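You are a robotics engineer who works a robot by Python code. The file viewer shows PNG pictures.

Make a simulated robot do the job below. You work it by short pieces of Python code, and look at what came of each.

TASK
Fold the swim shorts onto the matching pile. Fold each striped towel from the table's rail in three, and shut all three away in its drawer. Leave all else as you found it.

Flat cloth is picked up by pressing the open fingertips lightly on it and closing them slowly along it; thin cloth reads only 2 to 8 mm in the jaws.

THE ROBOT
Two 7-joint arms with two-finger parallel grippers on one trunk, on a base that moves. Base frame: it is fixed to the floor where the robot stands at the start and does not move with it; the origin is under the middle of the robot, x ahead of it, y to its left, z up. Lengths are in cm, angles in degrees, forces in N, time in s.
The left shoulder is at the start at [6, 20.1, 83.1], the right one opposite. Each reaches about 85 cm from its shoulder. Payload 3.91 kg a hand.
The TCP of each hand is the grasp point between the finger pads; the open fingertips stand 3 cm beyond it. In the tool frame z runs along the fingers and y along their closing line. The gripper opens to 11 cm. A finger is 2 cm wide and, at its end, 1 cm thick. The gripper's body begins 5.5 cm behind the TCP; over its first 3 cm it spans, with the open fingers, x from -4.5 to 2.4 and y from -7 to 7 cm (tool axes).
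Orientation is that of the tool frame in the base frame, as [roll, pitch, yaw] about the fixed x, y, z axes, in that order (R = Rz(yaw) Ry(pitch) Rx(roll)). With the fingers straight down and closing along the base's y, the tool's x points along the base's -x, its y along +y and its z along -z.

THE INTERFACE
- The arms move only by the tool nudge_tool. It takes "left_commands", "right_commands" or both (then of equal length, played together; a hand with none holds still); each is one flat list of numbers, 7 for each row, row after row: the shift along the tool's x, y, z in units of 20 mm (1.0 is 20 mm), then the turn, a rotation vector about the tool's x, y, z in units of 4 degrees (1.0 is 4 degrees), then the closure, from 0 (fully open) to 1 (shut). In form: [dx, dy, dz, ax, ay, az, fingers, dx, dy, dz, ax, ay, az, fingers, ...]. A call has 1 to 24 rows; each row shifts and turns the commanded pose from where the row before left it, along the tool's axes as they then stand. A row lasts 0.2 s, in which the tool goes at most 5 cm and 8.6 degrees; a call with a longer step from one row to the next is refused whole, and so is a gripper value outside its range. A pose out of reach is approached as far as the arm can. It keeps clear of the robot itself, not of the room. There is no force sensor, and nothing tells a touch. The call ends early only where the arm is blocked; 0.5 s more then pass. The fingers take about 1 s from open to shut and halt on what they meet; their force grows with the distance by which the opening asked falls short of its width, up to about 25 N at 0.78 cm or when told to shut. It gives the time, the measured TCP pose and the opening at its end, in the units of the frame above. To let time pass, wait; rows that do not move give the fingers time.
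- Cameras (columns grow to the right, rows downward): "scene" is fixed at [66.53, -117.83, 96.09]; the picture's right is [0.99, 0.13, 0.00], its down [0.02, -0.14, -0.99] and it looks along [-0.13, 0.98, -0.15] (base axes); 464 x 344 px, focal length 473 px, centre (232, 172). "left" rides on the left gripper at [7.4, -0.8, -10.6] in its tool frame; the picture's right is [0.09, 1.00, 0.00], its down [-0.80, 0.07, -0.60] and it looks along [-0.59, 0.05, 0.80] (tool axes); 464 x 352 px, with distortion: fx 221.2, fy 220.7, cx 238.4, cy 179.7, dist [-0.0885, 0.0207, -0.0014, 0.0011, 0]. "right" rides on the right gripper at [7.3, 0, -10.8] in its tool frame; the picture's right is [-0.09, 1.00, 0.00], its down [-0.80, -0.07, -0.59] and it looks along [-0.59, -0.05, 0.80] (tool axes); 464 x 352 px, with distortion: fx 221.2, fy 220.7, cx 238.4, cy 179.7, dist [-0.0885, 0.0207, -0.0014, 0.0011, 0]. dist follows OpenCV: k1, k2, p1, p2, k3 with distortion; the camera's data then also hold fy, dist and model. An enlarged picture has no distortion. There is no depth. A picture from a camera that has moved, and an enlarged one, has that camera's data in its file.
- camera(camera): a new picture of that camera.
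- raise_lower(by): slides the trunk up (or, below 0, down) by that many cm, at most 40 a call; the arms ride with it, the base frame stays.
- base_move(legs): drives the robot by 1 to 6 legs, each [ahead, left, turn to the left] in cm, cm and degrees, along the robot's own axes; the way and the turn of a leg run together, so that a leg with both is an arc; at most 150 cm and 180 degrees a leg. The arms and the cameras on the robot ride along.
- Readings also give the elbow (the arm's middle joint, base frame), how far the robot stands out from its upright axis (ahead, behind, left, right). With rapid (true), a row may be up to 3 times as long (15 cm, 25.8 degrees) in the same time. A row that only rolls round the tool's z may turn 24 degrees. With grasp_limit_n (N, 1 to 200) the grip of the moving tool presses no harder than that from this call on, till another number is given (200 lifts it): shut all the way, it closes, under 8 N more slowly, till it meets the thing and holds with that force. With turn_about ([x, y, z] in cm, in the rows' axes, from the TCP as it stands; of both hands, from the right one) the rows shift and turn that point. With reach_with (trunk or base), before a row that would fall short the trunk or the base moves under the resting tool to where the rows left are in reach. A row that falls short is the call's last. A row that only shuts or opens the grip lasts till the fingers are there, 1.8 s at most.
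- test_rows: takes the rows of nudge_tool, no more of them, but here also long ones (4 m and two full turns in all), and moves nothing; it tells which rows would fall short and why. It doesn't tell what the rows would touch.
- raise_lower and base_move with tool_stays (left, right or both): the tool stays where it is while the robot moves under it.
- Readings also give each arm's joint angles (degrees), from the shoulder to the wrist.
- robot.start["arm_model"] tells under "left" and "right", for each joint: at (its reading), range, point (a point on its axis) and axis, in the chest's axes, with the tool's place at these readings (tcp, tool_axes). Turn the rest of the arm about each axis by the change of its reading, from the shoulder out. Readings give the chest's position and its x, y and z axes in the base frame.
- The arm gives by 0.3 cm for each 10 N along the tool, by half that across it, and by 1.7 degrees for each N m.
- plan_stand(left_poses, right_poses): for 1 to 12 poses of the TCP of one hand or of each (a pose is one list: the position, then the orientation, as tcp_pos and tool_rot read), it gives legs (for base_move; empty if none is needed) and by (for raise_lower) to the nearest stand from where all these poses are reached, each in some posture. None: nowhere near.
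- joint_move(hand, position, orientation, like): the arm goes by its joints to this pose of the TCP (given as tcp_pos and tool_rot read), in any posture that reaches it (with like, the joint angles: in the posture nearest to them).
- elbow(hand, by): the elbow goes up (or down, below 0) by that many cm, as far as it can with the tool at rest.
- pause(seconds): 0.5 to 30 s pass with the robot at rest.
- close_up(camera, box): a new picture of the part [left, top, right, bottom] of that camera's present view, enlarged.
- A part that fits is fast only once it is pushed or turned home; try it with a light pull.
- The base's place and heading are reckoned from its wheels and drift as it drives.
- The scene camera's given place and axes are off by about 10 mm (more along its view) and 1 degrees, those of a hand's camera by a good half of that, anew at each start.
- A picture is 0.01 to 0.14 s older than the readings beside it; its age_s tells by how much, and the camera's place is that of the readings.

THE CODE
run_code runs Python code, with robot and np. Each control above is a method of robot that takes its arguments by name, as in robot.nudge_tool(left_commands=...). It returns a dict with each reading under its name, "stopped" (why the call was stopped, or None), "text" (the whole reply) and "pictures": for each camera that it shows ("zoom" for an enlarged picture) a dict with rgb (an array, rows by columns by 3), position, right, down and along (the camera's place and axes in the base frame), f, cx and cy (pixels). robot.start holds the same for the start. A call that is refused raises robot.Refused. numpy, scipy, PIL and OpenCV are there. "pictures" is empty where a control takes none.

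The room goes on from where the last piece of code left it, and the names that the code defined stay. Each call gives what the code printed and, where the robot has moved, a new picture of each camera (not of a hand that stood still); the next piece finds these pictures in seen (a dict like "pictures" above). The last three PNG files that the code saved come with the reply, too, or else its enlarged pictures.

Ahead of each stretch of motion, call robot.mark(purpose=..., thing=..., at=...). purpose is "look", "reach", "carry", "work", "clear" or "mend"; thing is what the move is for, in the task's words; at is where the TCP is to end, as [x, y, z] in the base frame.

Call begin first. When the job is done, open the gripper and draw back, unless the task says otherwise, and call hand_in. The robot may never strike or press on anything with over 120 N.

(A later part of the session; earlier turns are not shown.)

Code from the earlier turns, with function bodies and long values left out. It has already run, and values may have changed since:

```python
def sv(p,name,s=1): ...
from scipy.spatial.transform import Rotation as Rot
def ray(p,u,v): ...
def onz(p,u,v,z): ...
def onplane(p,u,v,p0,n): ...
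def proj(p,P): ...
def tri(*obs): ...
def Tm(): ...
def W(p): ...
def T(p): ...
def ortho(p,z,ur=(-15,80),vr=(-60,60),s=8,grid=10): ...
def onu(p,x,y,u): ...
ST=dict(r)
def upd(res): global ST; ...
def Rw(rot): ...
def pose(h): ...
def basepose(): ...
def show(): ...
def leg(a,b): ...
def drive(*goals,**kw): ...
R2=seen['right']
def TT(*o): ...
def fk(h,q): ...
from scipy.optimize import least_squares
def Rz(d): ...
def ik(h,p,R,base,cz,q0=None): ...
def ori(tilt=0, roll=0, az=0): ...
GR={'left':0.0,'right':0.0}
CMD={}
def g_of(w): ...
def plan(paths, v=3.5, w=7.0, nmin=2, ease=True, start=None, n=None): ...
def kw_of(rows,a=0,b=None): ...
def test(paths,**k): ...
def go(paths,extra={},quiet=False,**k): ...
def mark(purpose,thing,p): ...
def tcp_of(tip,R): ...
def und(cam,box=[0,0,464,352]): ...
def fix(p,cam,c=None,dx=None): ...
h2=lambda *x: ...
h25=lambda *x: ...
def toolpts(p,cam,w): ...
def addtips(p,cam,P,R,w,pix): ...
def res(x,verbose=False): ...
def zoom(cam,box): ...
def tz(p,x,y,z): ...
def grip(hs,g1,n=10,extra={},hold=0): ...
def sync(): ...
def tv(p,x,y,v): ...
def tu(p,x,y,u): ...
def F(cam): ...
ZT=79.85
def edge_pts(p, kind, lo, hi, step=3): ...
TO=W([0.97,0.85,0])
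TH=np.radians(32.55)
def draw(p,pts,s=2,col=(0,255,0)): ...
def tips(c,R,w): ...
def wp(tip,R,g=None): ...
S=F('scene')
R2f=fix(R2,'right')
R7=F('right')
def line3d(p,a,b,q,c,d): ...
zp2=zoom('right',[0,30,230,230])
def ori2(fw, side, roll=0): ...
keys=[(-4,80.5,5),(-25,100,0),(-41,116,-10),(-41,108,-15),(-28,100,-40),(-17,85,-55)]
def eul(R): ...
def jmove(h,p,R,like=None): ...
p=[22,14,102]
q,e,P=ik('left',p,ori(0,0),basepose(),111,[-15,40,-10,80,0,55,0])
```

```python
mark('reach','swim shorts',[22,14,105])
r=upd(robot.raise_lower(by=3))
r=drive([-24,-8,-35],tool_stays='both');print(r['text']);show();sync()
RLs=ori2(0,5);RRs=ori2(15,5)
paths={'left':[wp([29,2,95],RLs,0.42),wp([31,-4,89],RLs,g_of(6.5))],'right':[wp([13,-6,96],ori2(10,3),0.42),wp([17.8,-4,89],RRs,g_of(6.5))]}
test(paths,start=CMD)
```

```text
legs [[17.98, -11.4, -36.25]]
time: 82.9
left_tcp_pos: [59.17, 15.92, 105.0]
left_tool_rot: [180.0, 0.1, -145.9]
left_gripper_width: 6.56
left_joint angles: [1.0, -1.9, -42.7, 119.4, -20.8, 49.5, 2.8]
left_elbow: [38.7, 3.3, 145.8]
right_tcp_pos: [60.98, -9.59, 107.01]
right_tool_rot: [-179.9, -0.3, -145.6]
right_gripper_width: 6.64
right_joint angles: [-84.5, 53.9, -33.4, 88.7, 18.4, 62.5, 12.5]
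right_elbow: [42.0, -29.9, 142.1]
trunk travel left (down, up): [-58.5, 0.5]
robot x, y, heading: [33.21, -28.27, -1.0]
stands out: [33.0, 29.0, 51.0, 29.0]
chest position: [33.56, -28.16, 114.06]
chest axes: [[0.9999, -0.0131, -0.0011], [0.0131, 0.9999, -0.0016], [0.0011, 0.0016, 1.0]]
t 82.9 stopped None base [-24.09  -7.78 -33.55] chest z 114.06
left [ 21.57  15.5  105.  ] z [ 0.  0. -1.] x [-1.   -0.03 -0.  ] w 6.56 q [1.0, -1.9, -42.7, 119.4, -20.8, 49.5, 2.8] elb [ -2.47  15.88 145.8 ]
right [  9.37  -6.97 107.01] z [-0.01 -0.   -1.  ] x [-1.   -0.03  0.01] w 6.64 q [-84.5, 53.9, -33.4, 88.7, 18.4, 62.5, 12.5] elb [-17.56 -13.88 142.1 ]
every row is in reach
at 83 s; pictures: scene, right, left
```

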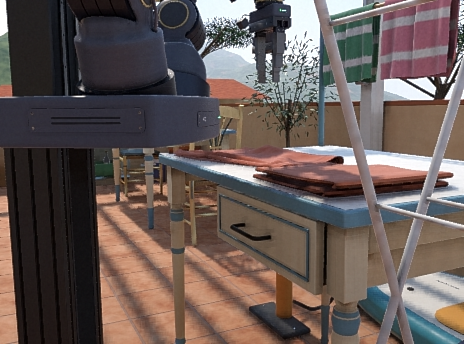

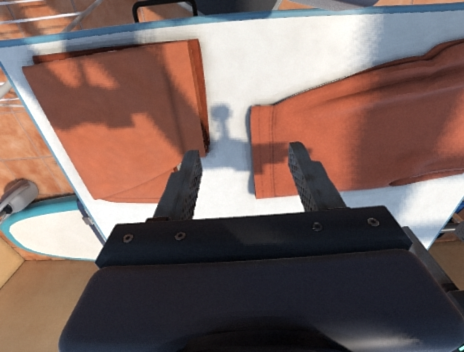

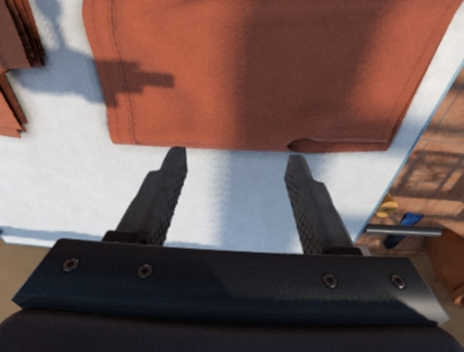

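```python
# the scene camera, held fixed in the table frame
_s=fix(robot.start['pictures']['scene'],'scene')
SC=dict(position=T(_s['position']),right=Tm().T@_s['right'],down=Tm().T@_s['down'],along=Tm().T@_s['along'])
def fixc(p,cam):
    q=fix(p,cam)
    if cam=='scene':
        q['position']=W(SC['position'])
        for k in('right','down','along'): q[k]=Tm()@SC[k]
    return q
def F(cam): return fixc(robot.camera(camera=cam)['pictures'][cam],cam)
def zoom(cam,box): return fixc(robot.close_up(camera=cam,box=list(box))['pictures']['zoom'],cam)
HW=46.85;DEP=68.0
def edges(ps):
    out=[]
    for p in ps:
        for k,lo,hi in(('front',-45,46),('left',2,62),('right',2,62)):
            e=edge_pts(p,k,lo,hi,2)
            if len(e)>2:
                x,y=(e[:,1],e[:,0]) if k=='front' else (e[:,0],e[:,1]);c=np.polyfit(x,y,1)
                print(k,len(e),'range',x.min(),x.max(),'slope %.2f'%np.degrees(c[0]),'mean %.2f'%y.mean(),'rms %.2f'%np.std(y-np.polyval(c,x)));out.append((k,e))
    return out
def register(ps,apply=True):
    global TO,TH
    E=edges(ps)
    def f(x):
        o=[x[0]/20,x[1]/20,x[2]/10];c,s=np.cos(np.radians(x[2])),np.sin(np.radians(x[2]))
        for k,e in E:
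            d=e-x[:2];u=c*d[:,0]+s*d[:,1];v=-s*d[:,0]+c*d[:,1]
            o+=list(u if k=='front' else v-HW if k=='left' else v+HW)
        return np.array(o)
    s=least_squares(f,np.zeros(3),loss='cauchy',f_scale=0.2);print('shift',s.x)
    if apply:
        keep={h:(W(CMD[h][0]),Tm()@CMD[h][1]) for h in CMD}
        TO=W([s.x[0],s.x[1],0]);TH=TH+np.radians(s.x[2])
        for h in keep: CMD[h]=(T(keep[h][0]),Tm().T@keep[h][1])
register([F('left'),F('right')],apply=False)
sv(np.concatenate([ortho(F('right'),ZT,ur=(-5,45),vr=(-52,52),s=9,grid=5),ortho(F('left'),ZT,ur=(10,72),vr=(-52,52),s=9,grid=5)],0),'a.png')
```

```text
left 4 range 26.0 52.0 slope 0.70 mean 47.55 rms 0.04
front 7 range -41.0 -17.0 slope -0.70 mean 0.41 rms 0.02
left 5 range 40.0 52.0 slope -0.48 mean 48.72 rms 0.34
shift [0.   0.23 0.79]
at 83 s; pictures: a.png
```

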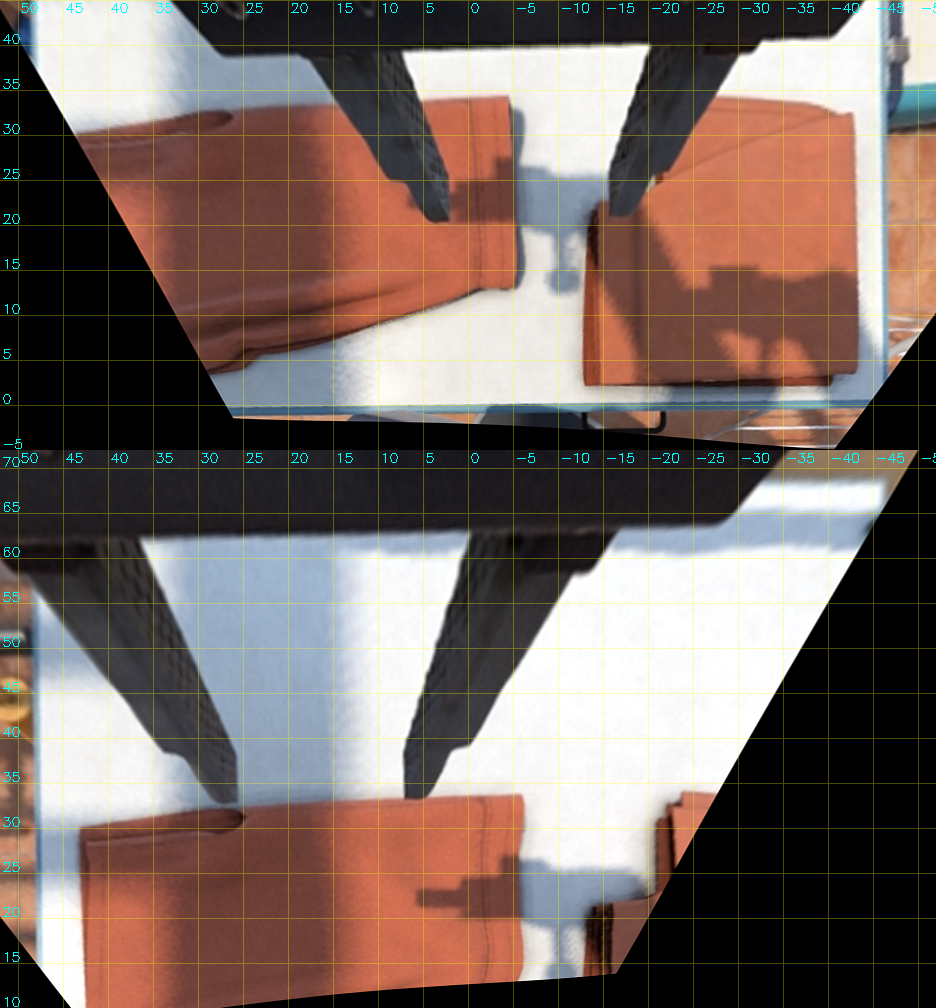

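```python
register([F('left'),F('right')])
mark('reach','swim shorts',paths['left'][-1][0])
r=go(paths,start=CMD);show()
a=zoom('left',[120,0,360,190]);b=zoom('right',[120,0,360,190])
sv(draw(a,tips([31,-3.6,80.2],RLs,6.5)),'a.png');sv(draw(b,tips([17.8,-3.6,80.2],RRs,6.5)),'b.png')
sv(zoom('scene',[230,70,390,190]),'c.png',2)
```

```text
left 4 range 26.0 52.0 slope 0.83 mean 47.58 rms 0.01
front 7 range -41.0 -17.0 slope -0.81 mean 0.41 rms 0.02
left 5 range 40.0 52.0 slope -0.46 mean 48.73 rms 0.35
shift [-0.06  0.18  0.89]
left 9 rows -> [30.99 -4.37 91.98] err [-0.01 -0.1  -0.01] rot err 0.0 w 6.45
right 9 rows -> [16.99 -4.23 91.87] err [-0.03  0.02 -0.02] rot err 0.1 w 6.43
t 85.9 stopped None base [-24.15  -7.58 -34.34] chest z 114.06
left [30.99 -4.37 91.98] z [ 0.    0.09 -1.  ] x [-1.  0. -0.] w 6.45 q [-5.0, 41.1, -29.7, 103.6, -8.7, 34.8, 24.2] elb [ 14.43  -1.22 138.7 ]
right [16.99 -4.23 91.87] z [ 0.26  0.08 -0.96] x [-0.97  0.02 -0.26] w 6.43 q [-76.7, 72.6, -24.5, 87.0, 25.5, 27.6, 9.8] elb [ -9.6 -10.4 134.3]
at 86 s; pictures: scene, right, left, a.png, b.png, c.png
```

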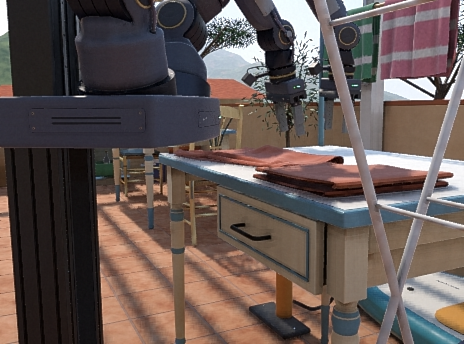

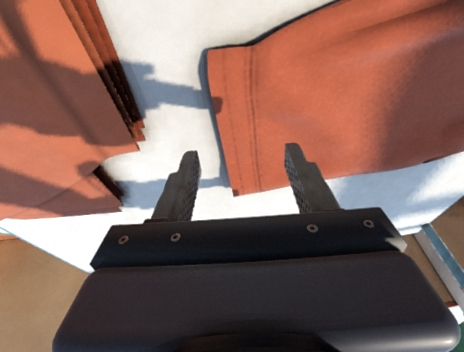

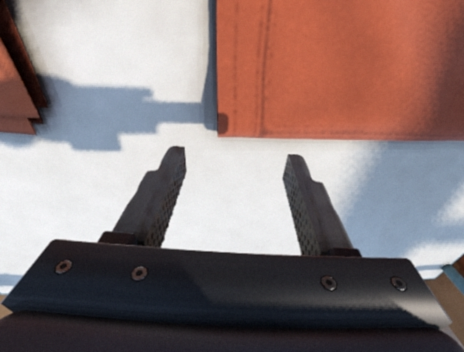

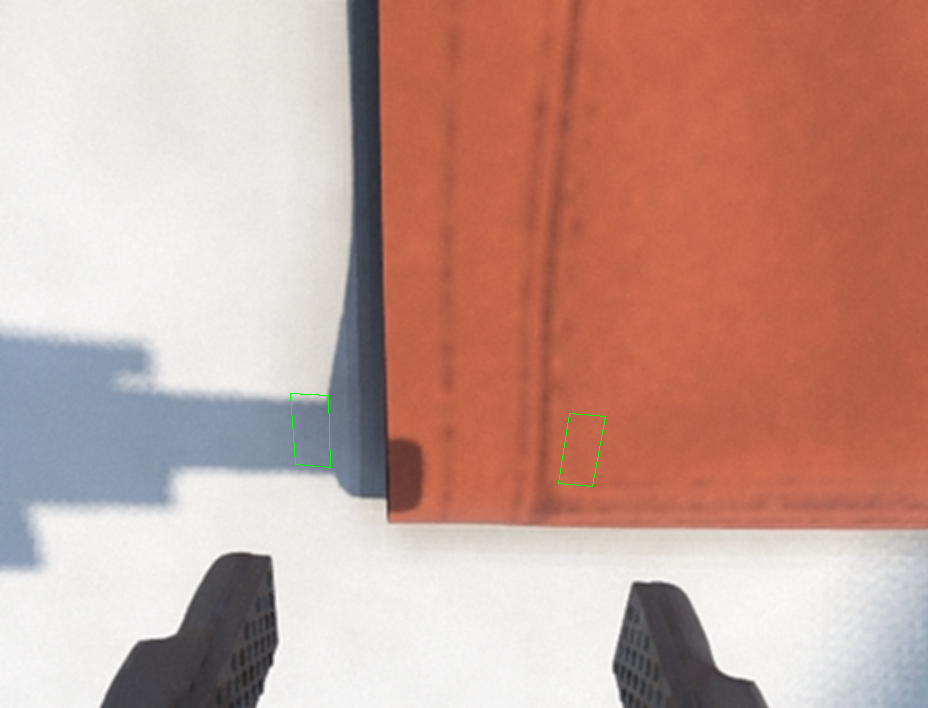

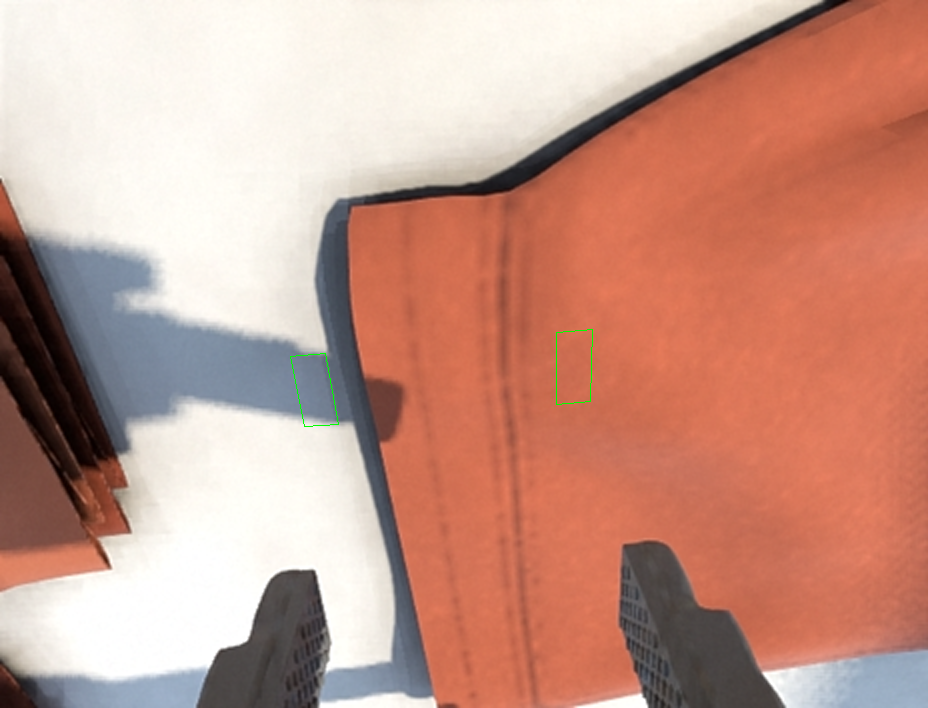

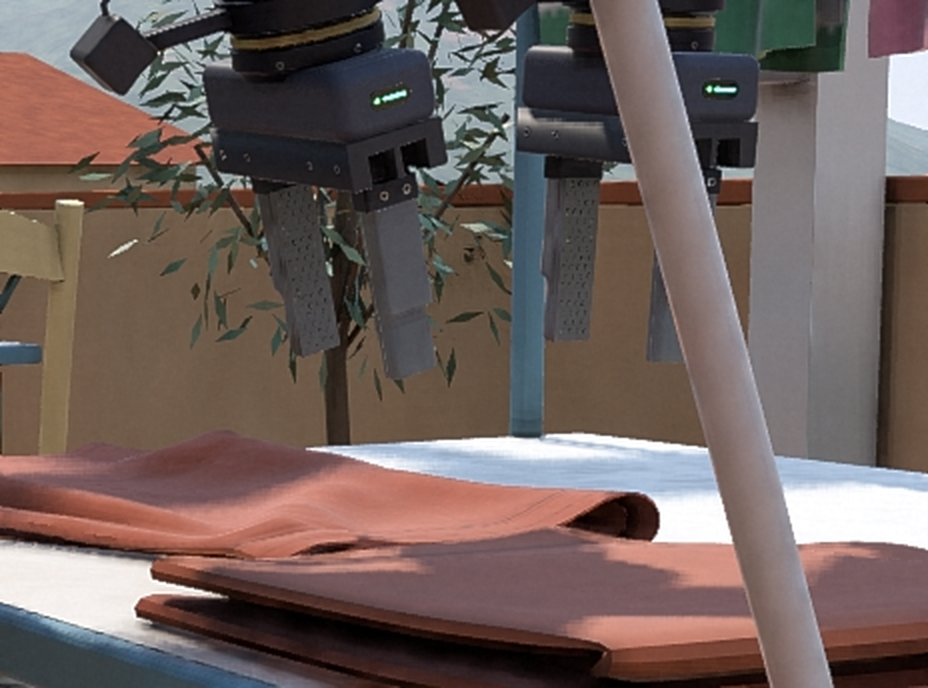

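```python
tipL=np.array([30.3,-3.65,80.10]);tipR=np.array([17.8,-3.75,80.36])
mark('reach','swim shorts',tcp_of(tipL,RLs))
r=go({'left':[wp(tipL+[0,0,1.5],RLs),wp(tipL,RLs)],'right':[wp(tipR+[0,0,1.5],RRs),wp(tipR,RRs)]},v=[2.2,0.6],start=CMD)
sv(zoom('left',[130,60,330,212]),'a.png',2);sv(zoom('right',[140,60,340,212]),'b.png',2)
```

```text
left 7 rows -> [30.26 -4.04 83.35] err [-0.04 -0.13  0.26] rot err 0.0 w 6.43
right 7 rows -> [17.06 -3.95 83.49] err [0.04 0.05 0.24] rot err 0.3 w 6.43
at 88 s; pictures: scene, right, left, a.png, b.png
```

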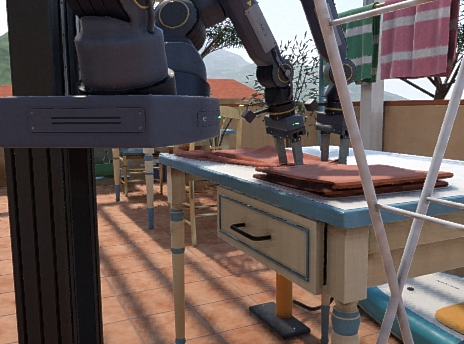

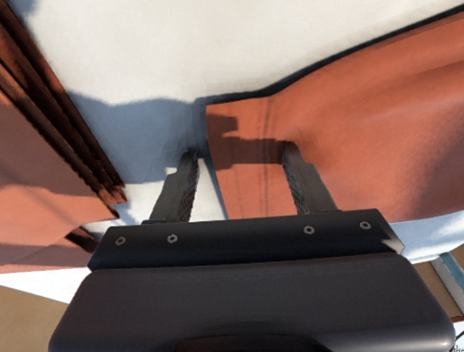

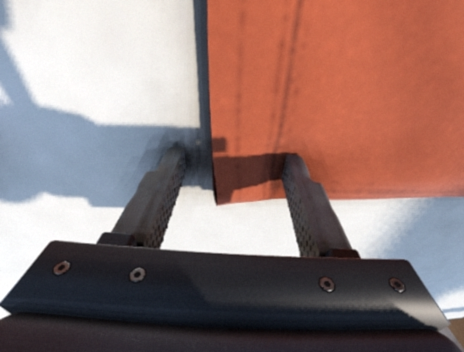

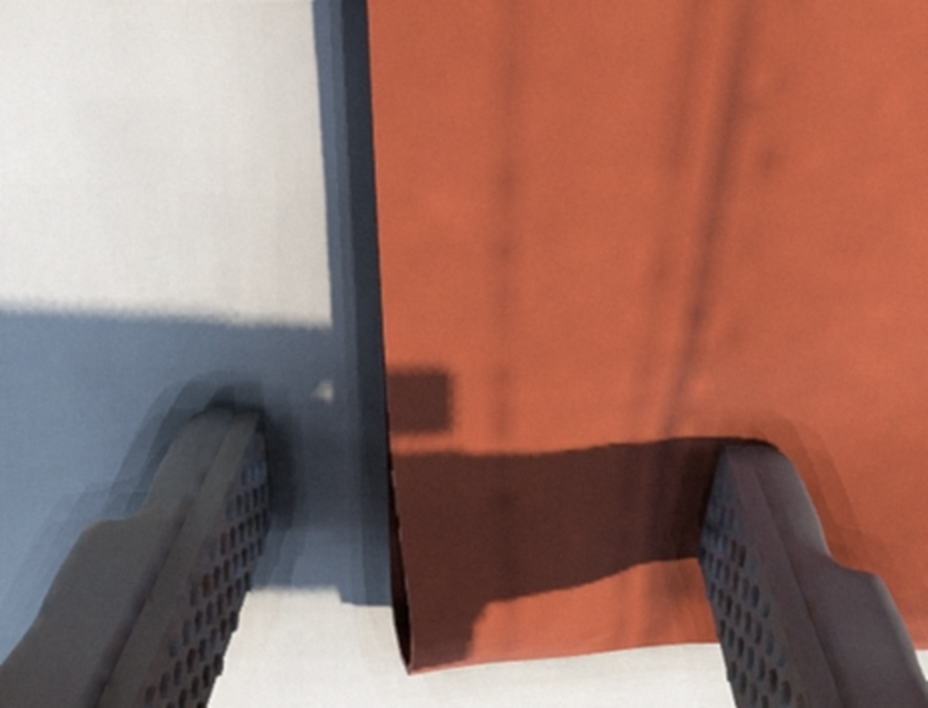

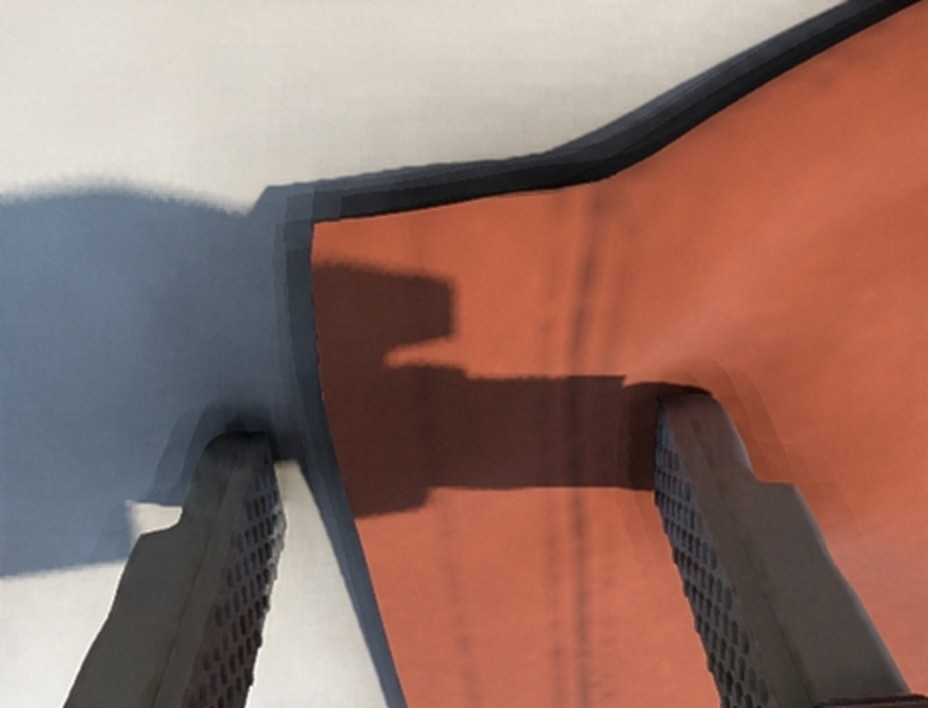

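```python
def run_poses(seq,extra={}):
    # seq: hand -> list of (p,R,g), one per row
    kw={}
    for h,L in seq.items():
        p0,R0=CMD[h];rows=[]
        for p,R,g in L:
            rows+=[*(R0.T@(p-p0)/2),*(np.degrees(Rot.from_matrix(R0.T@R).as_rotvec())/4),float(np.clip(g,0,1))];p0,R0=p,R
        kw[h+'_commands']=[round(float(x),4) for x in rows]
    res=upd(robot.nudge_tool(**kw,**extra))
    for h,L in seq.items():
        CMD[h]=(L[-1][0],L[-1][1]);GR[h]=float(np.clip(L[-1][2],0,1));p,R=pose(h);print(h,p,'err',p-CMD[h][0],'w',ST[h+'_gripper_width'],res['stopped'])
    return res
def scoop(h,d,wend=1.2,dt=4,n=11,drop=0.0):
    # d: horizontal unit vector from the outer to the inner finger; the inner tip stays, the outer one slides on the table
    p0,R0=CMD[h];d=np.array(d,float);w0=11*(1-GR[h]);y=R0[:,1]*np.sign(R0[:,1]@d)
    tip=p0+3*R0[:,2];outer=tip-y*w0/2;L=[];ax=np.cross(d,[0,0,1.])
    ws=np.linspace(w0,0,n+1)
    for i in range(1,n+2):
        w=max(ws[i-1],wend);f=(w0-w)/(w0-wend)     # the arm runs one row behind the order to the fingers
        Q=Rot.from_rotvec(ax*np.radians(dt*f)).as_matrix();R=Q@R0
        t=outer+d*(w0-w)+Q@y*w/2-[0,0,drop*f]
        L.append((t-3*R[:,2],R,g_of(ws[min(i,n)])))
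    return L
sq={h:scoop(h,[0,1,0]) for h in('left','right')}
print([ (x[0].round(2),x[1][:,2].round(2),round(x[2],2)) for x in sq['left'][::3]])
mark('work','swim shorts',sq['left'][-1][0])
r=run_poses(sq)
sv(zoom('left',[130,60,330,212]),'a.png',2);sv(zoom('right',[140,60,340,212]),'b.png',2);sv(zoom('scene',[250,120,370,190]),'c.png',2)
```

```text
[(array([30.3 , -3.91, 83.09]), array([ 0.  ,  0.09, -1.  ]), 0.46), (array([30.3 , -3.1 , 83.06]), array([ 0.  ,  0.11, -0.99]), 0.62), (array([30.3 , -2.28, 82.99]), array([ 0.  ,  0.13, -0.99]), 0.79), (array([30.3 , -1.46, 82.87]), array([ 0.  ,  0.16, -0.99]), 0.95)]
left [30.26 -1.87 83.39] err [-0.04 -0.4   0.52] w 0.95 None
right [17.18 -1.58 83.57] err [ 0.15 -0.04  0.54] w 1.05 None
at 91 s; pictures: scene, right, left, a.png, b.png, c.png
```

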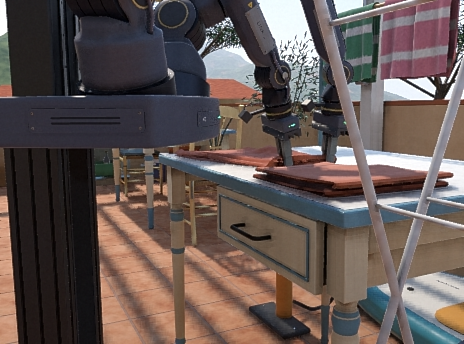

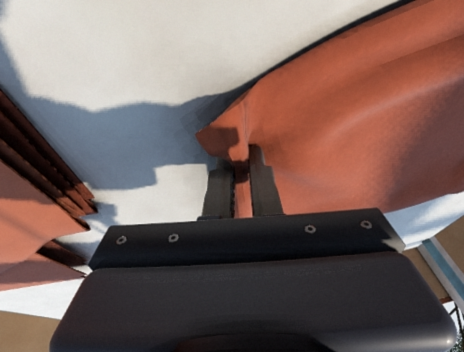

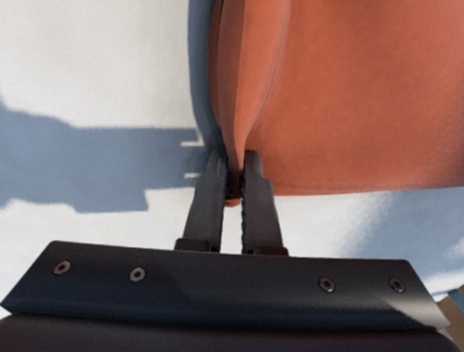

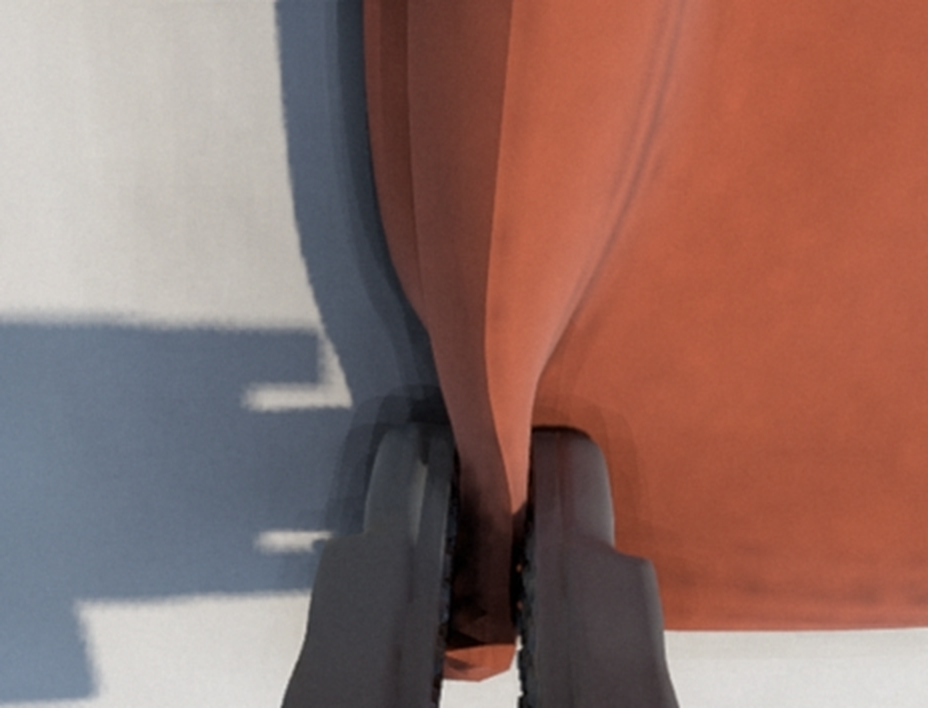

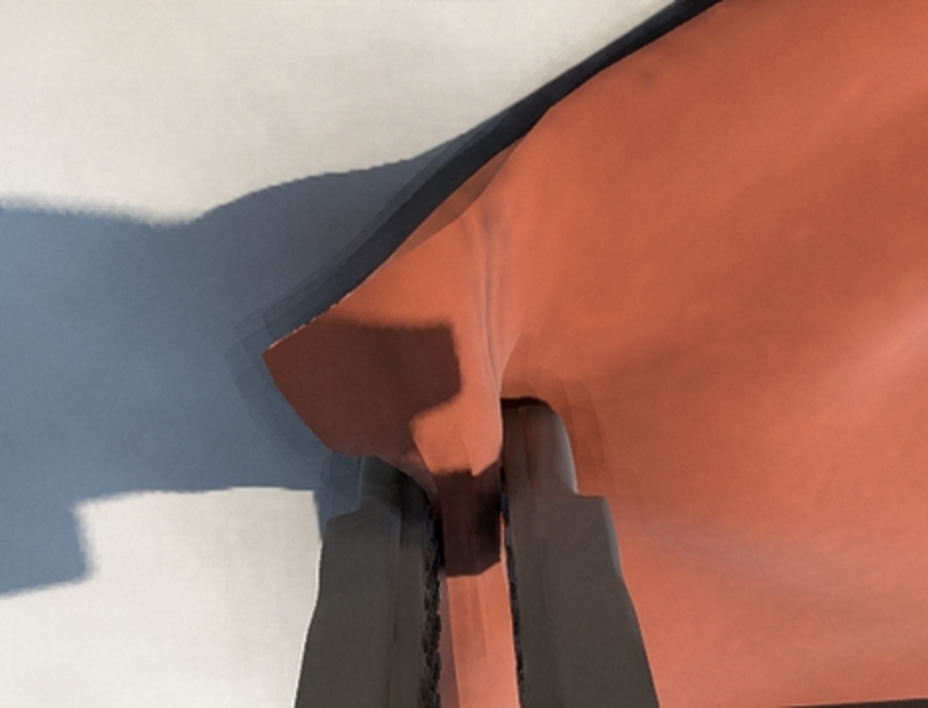

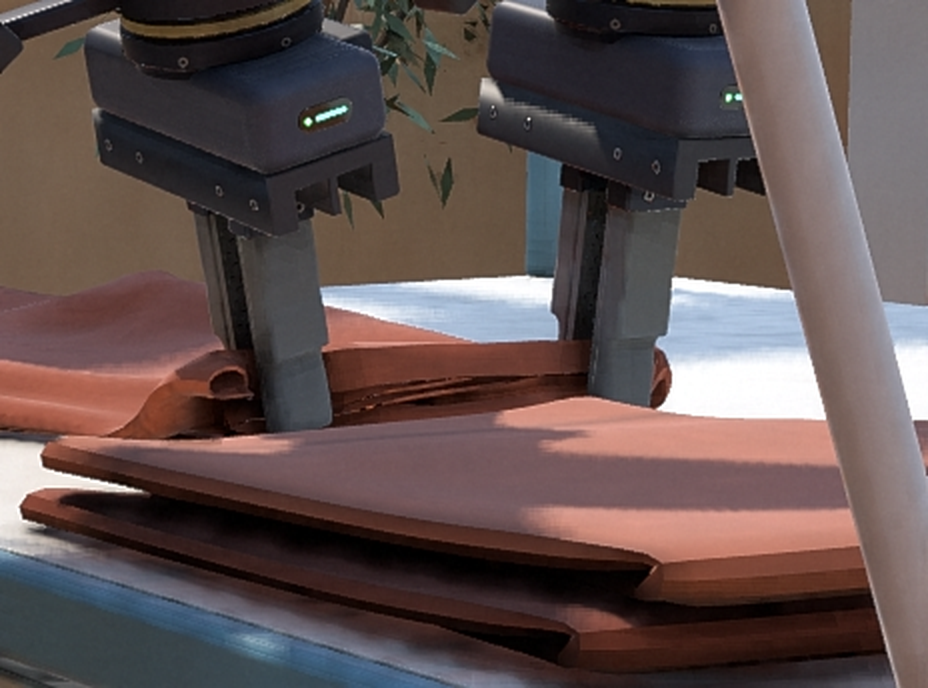

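```python
paths={'left':[wp([30.3,-2,84],ori2(0,9)),wp([30.3,-8,94],ori2(0,10))],'right':[wp([17.6,-2,84.2],ori2(15,9)),wp([17.4,-8,94],ori2(15,10))]}
mark('carry','swim shorts',paths['left'][-1][0])
r=go(paths,v=2.2,start=CMD)
sv(zoom('scene',[200,80,380,200]),'a.png',2)
```

```text
left 9 rows -> [30.09 -8.59 97.01] err [-0.21 -0.06  0.06] rot err 0.2 w 0.65
right 9 rows -> [16.6  -8.5  96.91] err [-0.02  0.    0.06] rot err 0.3 w 0.84
at 93 s; pictures: scene, right, left, a.png
```

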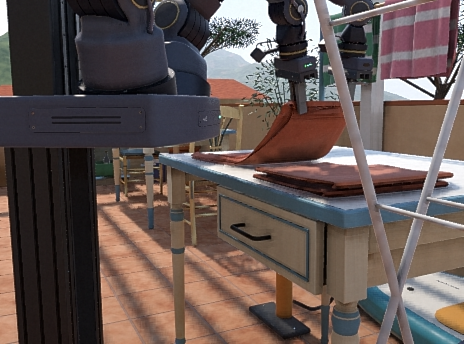

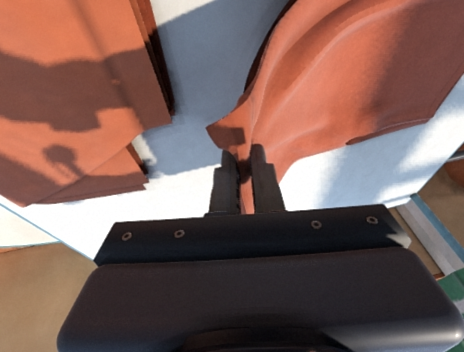

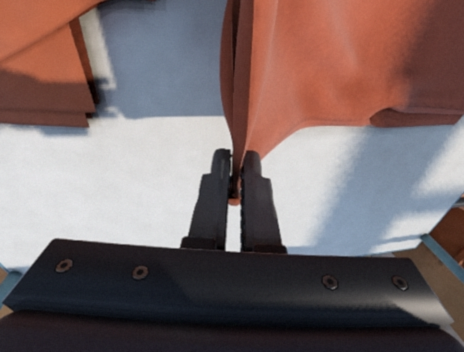

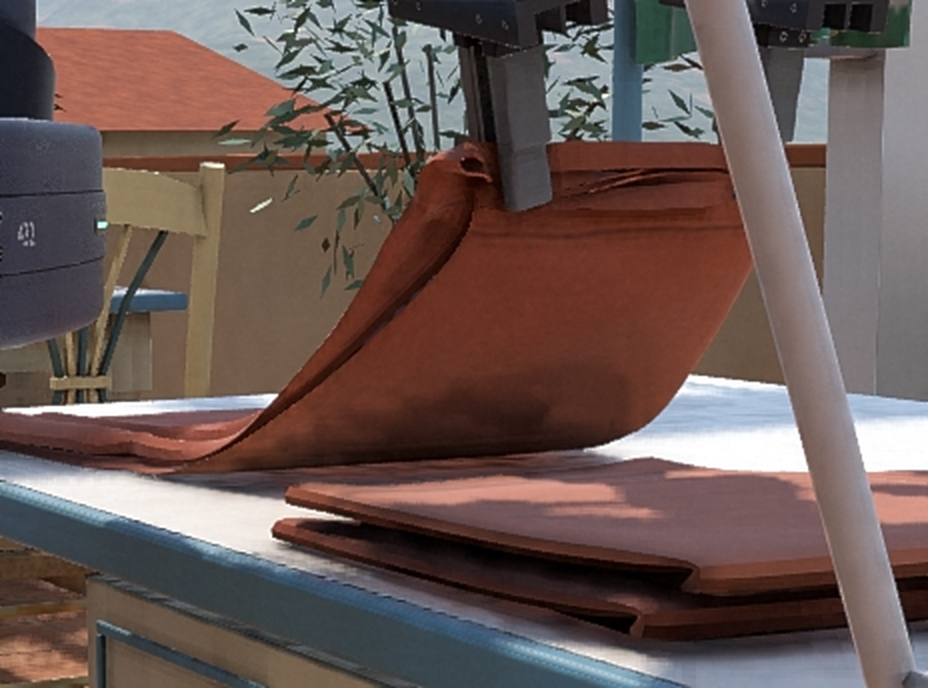

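```python
def both(v,z,sd,ul=30.0,ur=17.1,g=None): return wp([ul,v,z],ori2(0,sd),g),wp([ur,v,z],ori2(15,sd),g)
def pair(L): return {'left':[x[0] for x in L],'right':[x[1] for x in L]}
paths=pair([both(-24,100,8),both(-37,106,2),both(-41.5,111,-5)])
test(paths,v=2.8,start=CMD)
```

```text
every row is in reach
at 93 s; pictures: scene
```

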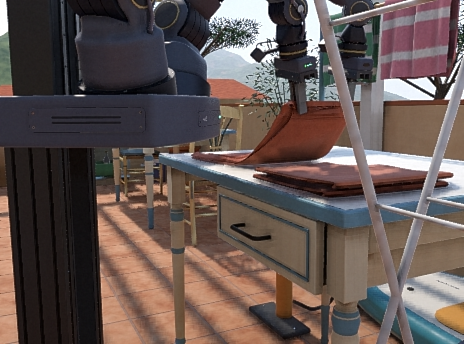

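```python
mark('carry','swim shorts',paths['left'][-1][0])
r=go(paths,v=2.6,start=CMD);show()
sv(zoom('scene',[220,20,464,210]),'a.png',2)
sv(ortho(F('right'),83,ur=(-5,42),vr=(-55,10),s=12,grid=5),'b.png')
```

```text
left 16 rows -> [ 29.81 -41.5  114.09] err [-0.19 -0.26  0.1 ] rot err 0.3 w 0.65
right 16 rows -> [ 16.25 -41.3  113.88] err [-0.08 -0.06 -0.01] rot err 0.6 w 0.81
t 97.0 stopped None base [-24.15  -7.58 -34.34] chest z 114.0
left [ 29.81 -41.5  114.09] z [-0.   -0.09 -1.  ] x [-1.  0.  0.] w 0.65 q [-28.3, 61.7, -22.9, 34.6, 3.9, 87.6, 49.9] elb [  9.59 -15.64 133.9 ]
right [ 16.25 -41.3  113.88] z [ 0.26 -0.07 -0.96] x [-0.97 -0.03 -0.26] w 0.81 q [-51.8, 36.5, -39.8, 87.6, 4.3, 53.0, -20.1] elb [-16.95 -30.23 145.  ]
at 98 s; pictures: scene, right, left, a.png, b.png
```

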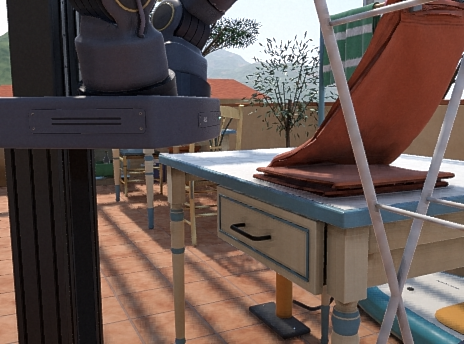

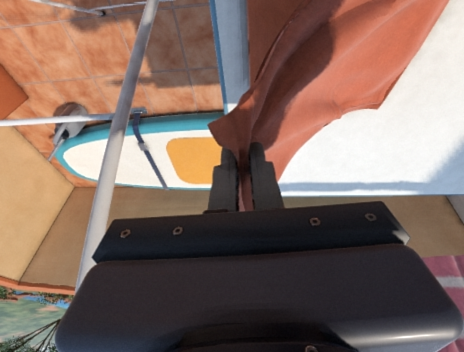

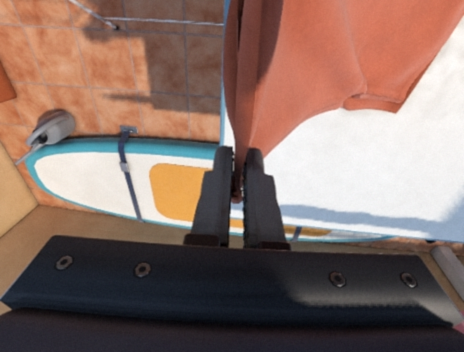

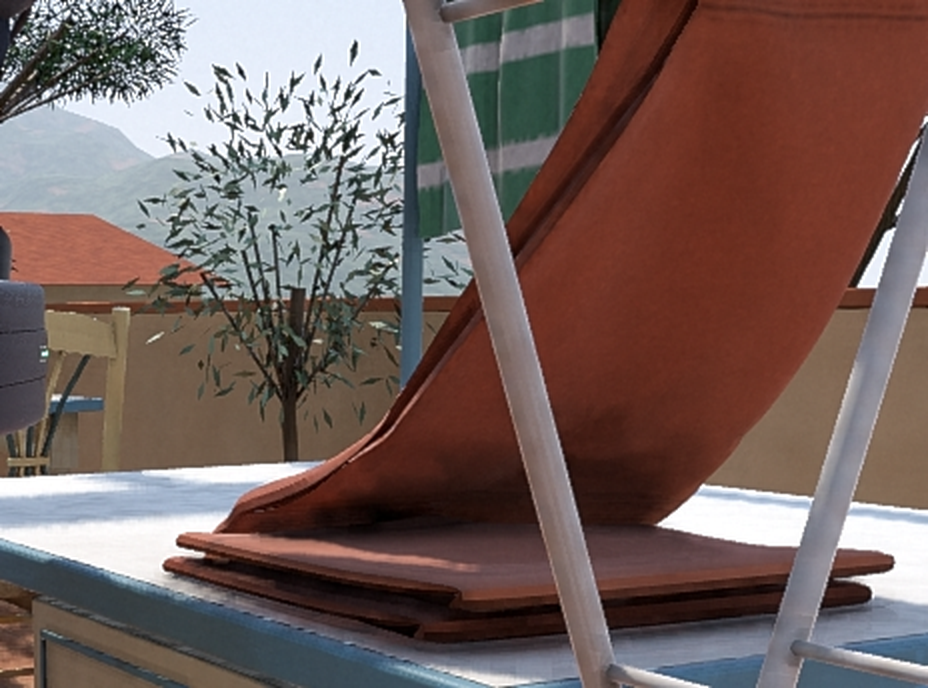

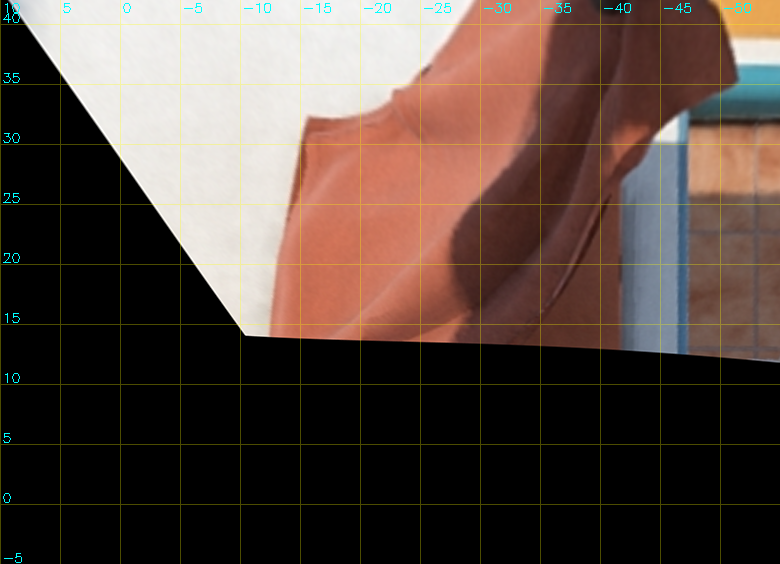

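```python
paths=pair([both(-43,116,-18,27.8,14.9)])
test(paths,v=1.8,start=CMD)
mark('carry','swim shorts',paths['left'][-1][0])
r=go(paths,v=1.8,w=4,start=CMD);show()
sv(zoom('scene',[220,20,464,210]),'a.png',2)
sv(np.concatenate([ortho(F(h),83,ur=(-5,42),vr=(-55,10),s=11,grid=5) for h in('left','right')],0),'b.png')
```

```text
every row is in reach
left 5 rows -> [ 27.65 -42.35 118.87] err [-0.15 -0.28  0.02] rot err 0.6 w 0.65
right 5 rows -> [ 14.05 -42.22 118.83] err [-0.07 -0.11  0.07] rot err 0.3 w 0.78
t 99.2 stopped None base [-24.15  -7.58 -34.34] chest z 114.0
left [ 27.65 -42.35 118.87] z [-0.01 -0.3  -0.95] x [-1.    0.    0.01] w 0.65 q [-30.6, 51.1, -19.9, 46.6, 7.8, 76.4, 49.8] elb [  8.04 -11.62 138.5 ]
right [ 14.05 -42.22 118.83] z [ 0.26 -0.3  -0.92] x [-0.96 -0.08 -0.25] w 0.78 q [-64.3, 33.2, -48.6, 89.6, -9.3, 54.8, -12.4] elb [-20.34 -27.39 146.3 ]
at 100 s; pictures: scene, right, left, a.png, b.png
```

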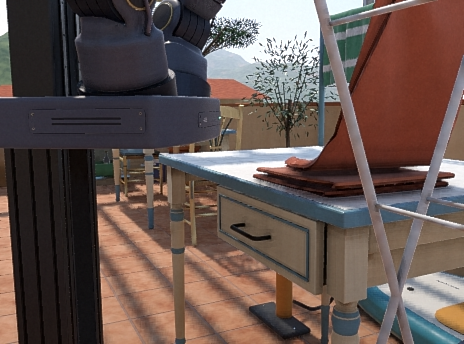

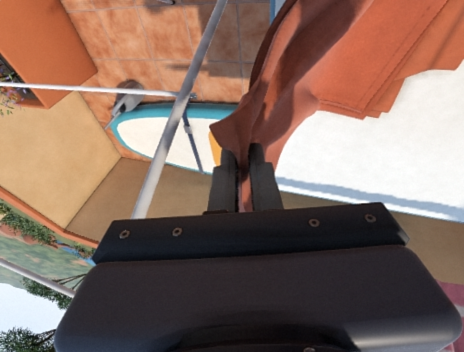

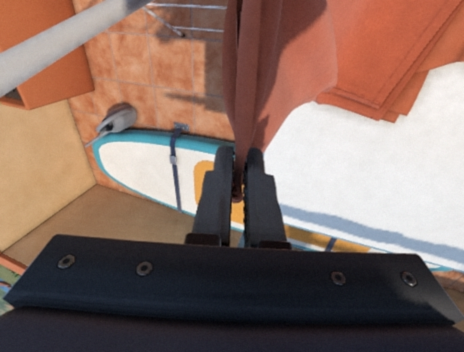

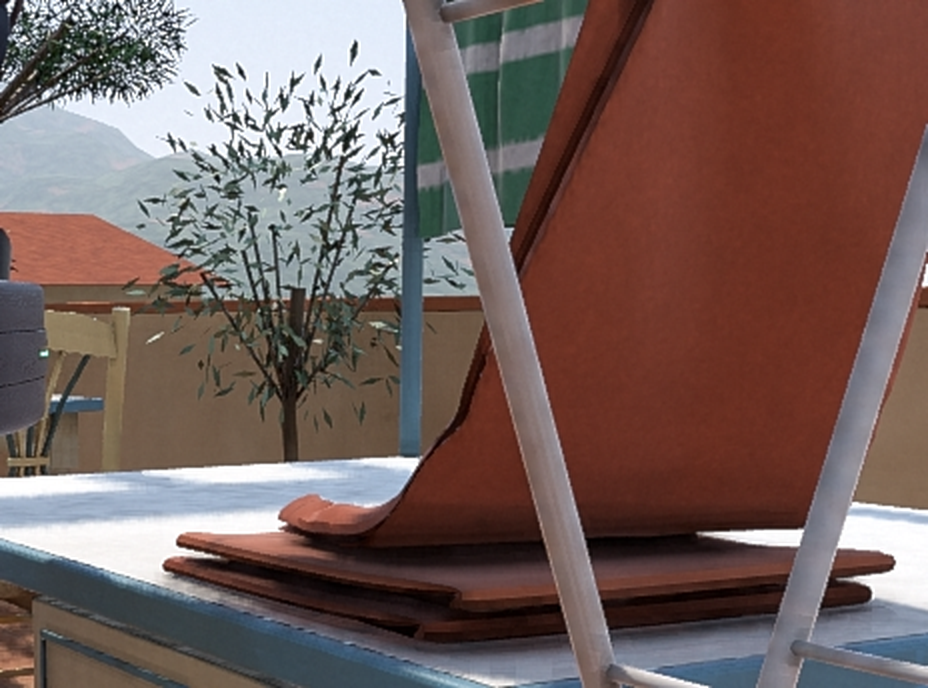

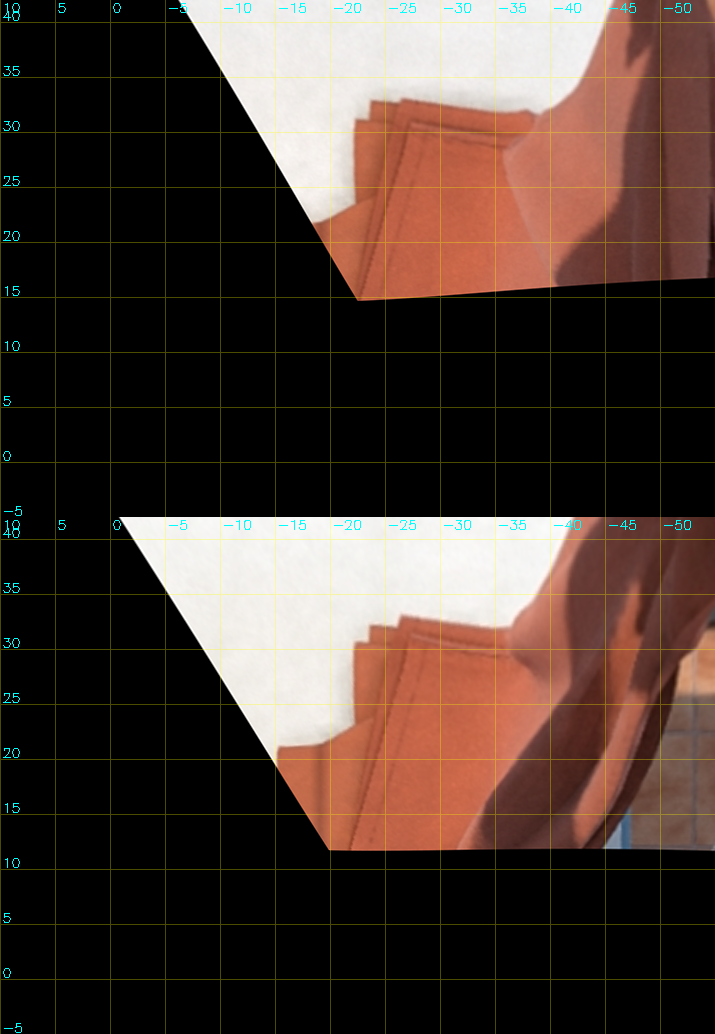

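```python
paths=pair([both(-44.5,109,-22,28,15.1),both(-42,103.5,-28,28.3,15.4),both(-32,99.5,-42,28.6,15.7),both(-23.5,92.5,-52,28.8,15.9),both(-18.6,86.3,-56,29,16.1)])
rows,_=plan(paths,v=2.5,start=CMD);print(len(rows['left']))
test(paths,v=2.5,start=CMD)
```

```text
19
left hand would fall short: row 15 (row 15: the arm would meet the other arm; short by 1.4 cm and 1.0 degrees; another posture of the arm reaches the last pose; with reach_with the robot looks for a place from which the rows are in reach)
at 100 s; pictures: scene
```

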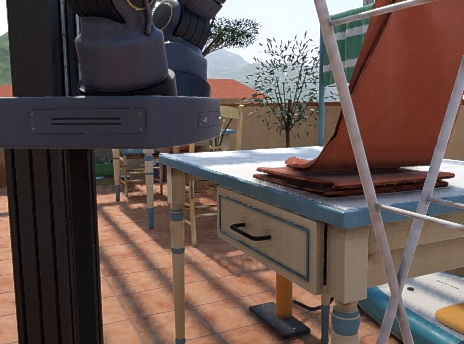

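```python
def both(v,z,sd,ul=30.0,ur=17.1,g=None,fl=0,fr=15): return wp([ul,v,z],ori2(fl,sd),g),wp([ur,v,z],ori2(fr,sd),g)
for end,fl,fr in((-48,0,15),(-42,0,15),(-50,0,25),(-50,-6,15),(-36,0,15)):
    k=lambda f:-20+(end+20)*f
    paths=pair([both(-44.5,109,k(0.05),28,15.1),both(-42,103.5,k(0.2),28.3,15.4),both(-32,99.5,k(0.6),28.6,15.7,None,fl*.6,15+(fr-15)*.6),both(-23.5,92.5,k(0.9),28.8,15.9,None,fl,fr),both(-18.6,86.0,end,29,16.1,None,fl,fr)])
    print(end,fl,fr);test(paths,v=2.5,start=CMD)
```

```text
-48 0 15
left hand would fall short: row 16 (row 16: the arm would meet the other arm; short by 1.4 cm and 1.0 degrees; another posture of the arm reaches the last pose; with reach_with the robot looks for a place from which the rows are in reach)
-42 0 15
every row is in reach
-50 0 25
left hand would fall short: row 15 (row 15: the arm would meet the other arm; short by 1.4 cm and 1.0 degrees; another posture of the arm reaches the last pose; with reach_with the robot looks for a place from which the rows are in reach)
-50 -6 15
left hand would fall short: row 16 (row 16: the arm would meet the other arm; short by 1.4 cm and 1.0 degrees; another posture of the arm reaches the last pose; with reach_with the robot looks for a place from which the rows are in reach)
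-36 0 15
every row is in reach
at 100 s; pictures: scene
```

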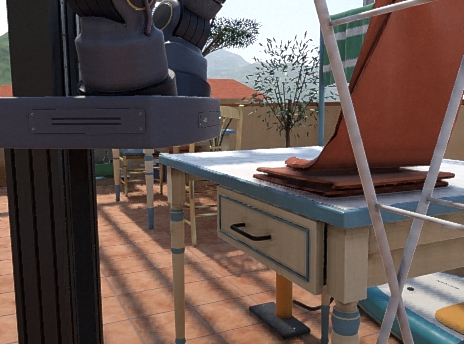

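```python
end=-41;k=lambda f:-20+(end+20)*f
paths=pair([both(-44.3,109,k(0.05),28,15.1),both(-42,103.5,k(0.2),28.3,15.4),both(-32,99.5,k(0.6),28.6,15.7),both(-23.5,92.5,k(0.9),28.8,15.9),both(-18.6,86.0,end,29,16.1)])
mark('work','swim shorts',paths['left'][-1][0])
r=go(paths,v=2.3,start=CMD);show()
sv(zoom('scene',[240,110,464,215]),'a.png',2)
sv(zoom('left',[0,0,464,352]),'b.png',2);sv(zoom('right',[0,0,464,352]),'c.png',2)
```

```text
left 21 rows -> [ 28.88 -16.8   88.38] err [-0.12 -0.17  0.12] rot err 0.3 w 0.65
right 21 rows -> [ 15.3  -16.62  88.19] err [-0.02  0.08  0.  ] rot err 0.3 w 0.78
t 105.3 stopped None base [-24.15  -7.58 -34.34] chest z 114.06
left [ 28.88 -16.8   88.38] z [-0.   -0.66 -0.75] x [-1.    0.01  0.  ] w 0.65 q [40.4, 49.4, 21.2, 106.7, 28.9, 15.0, -25.5] elb [ 21.41  13.7  129.  ]
right [ 15.3  -16.62  88.19] z [ 0.26 -0.63 -0.73] x [-0.96 -0.17 -0.2 ] w 0.78 q [-85.8, 87.9, -33.0, 85.0, -19.1, 42.9, 45.3] elb [-10.83  -3.36 126.8 ]
at 108 s; pictures: scene, right, left, a.png, b.png, c.png
```

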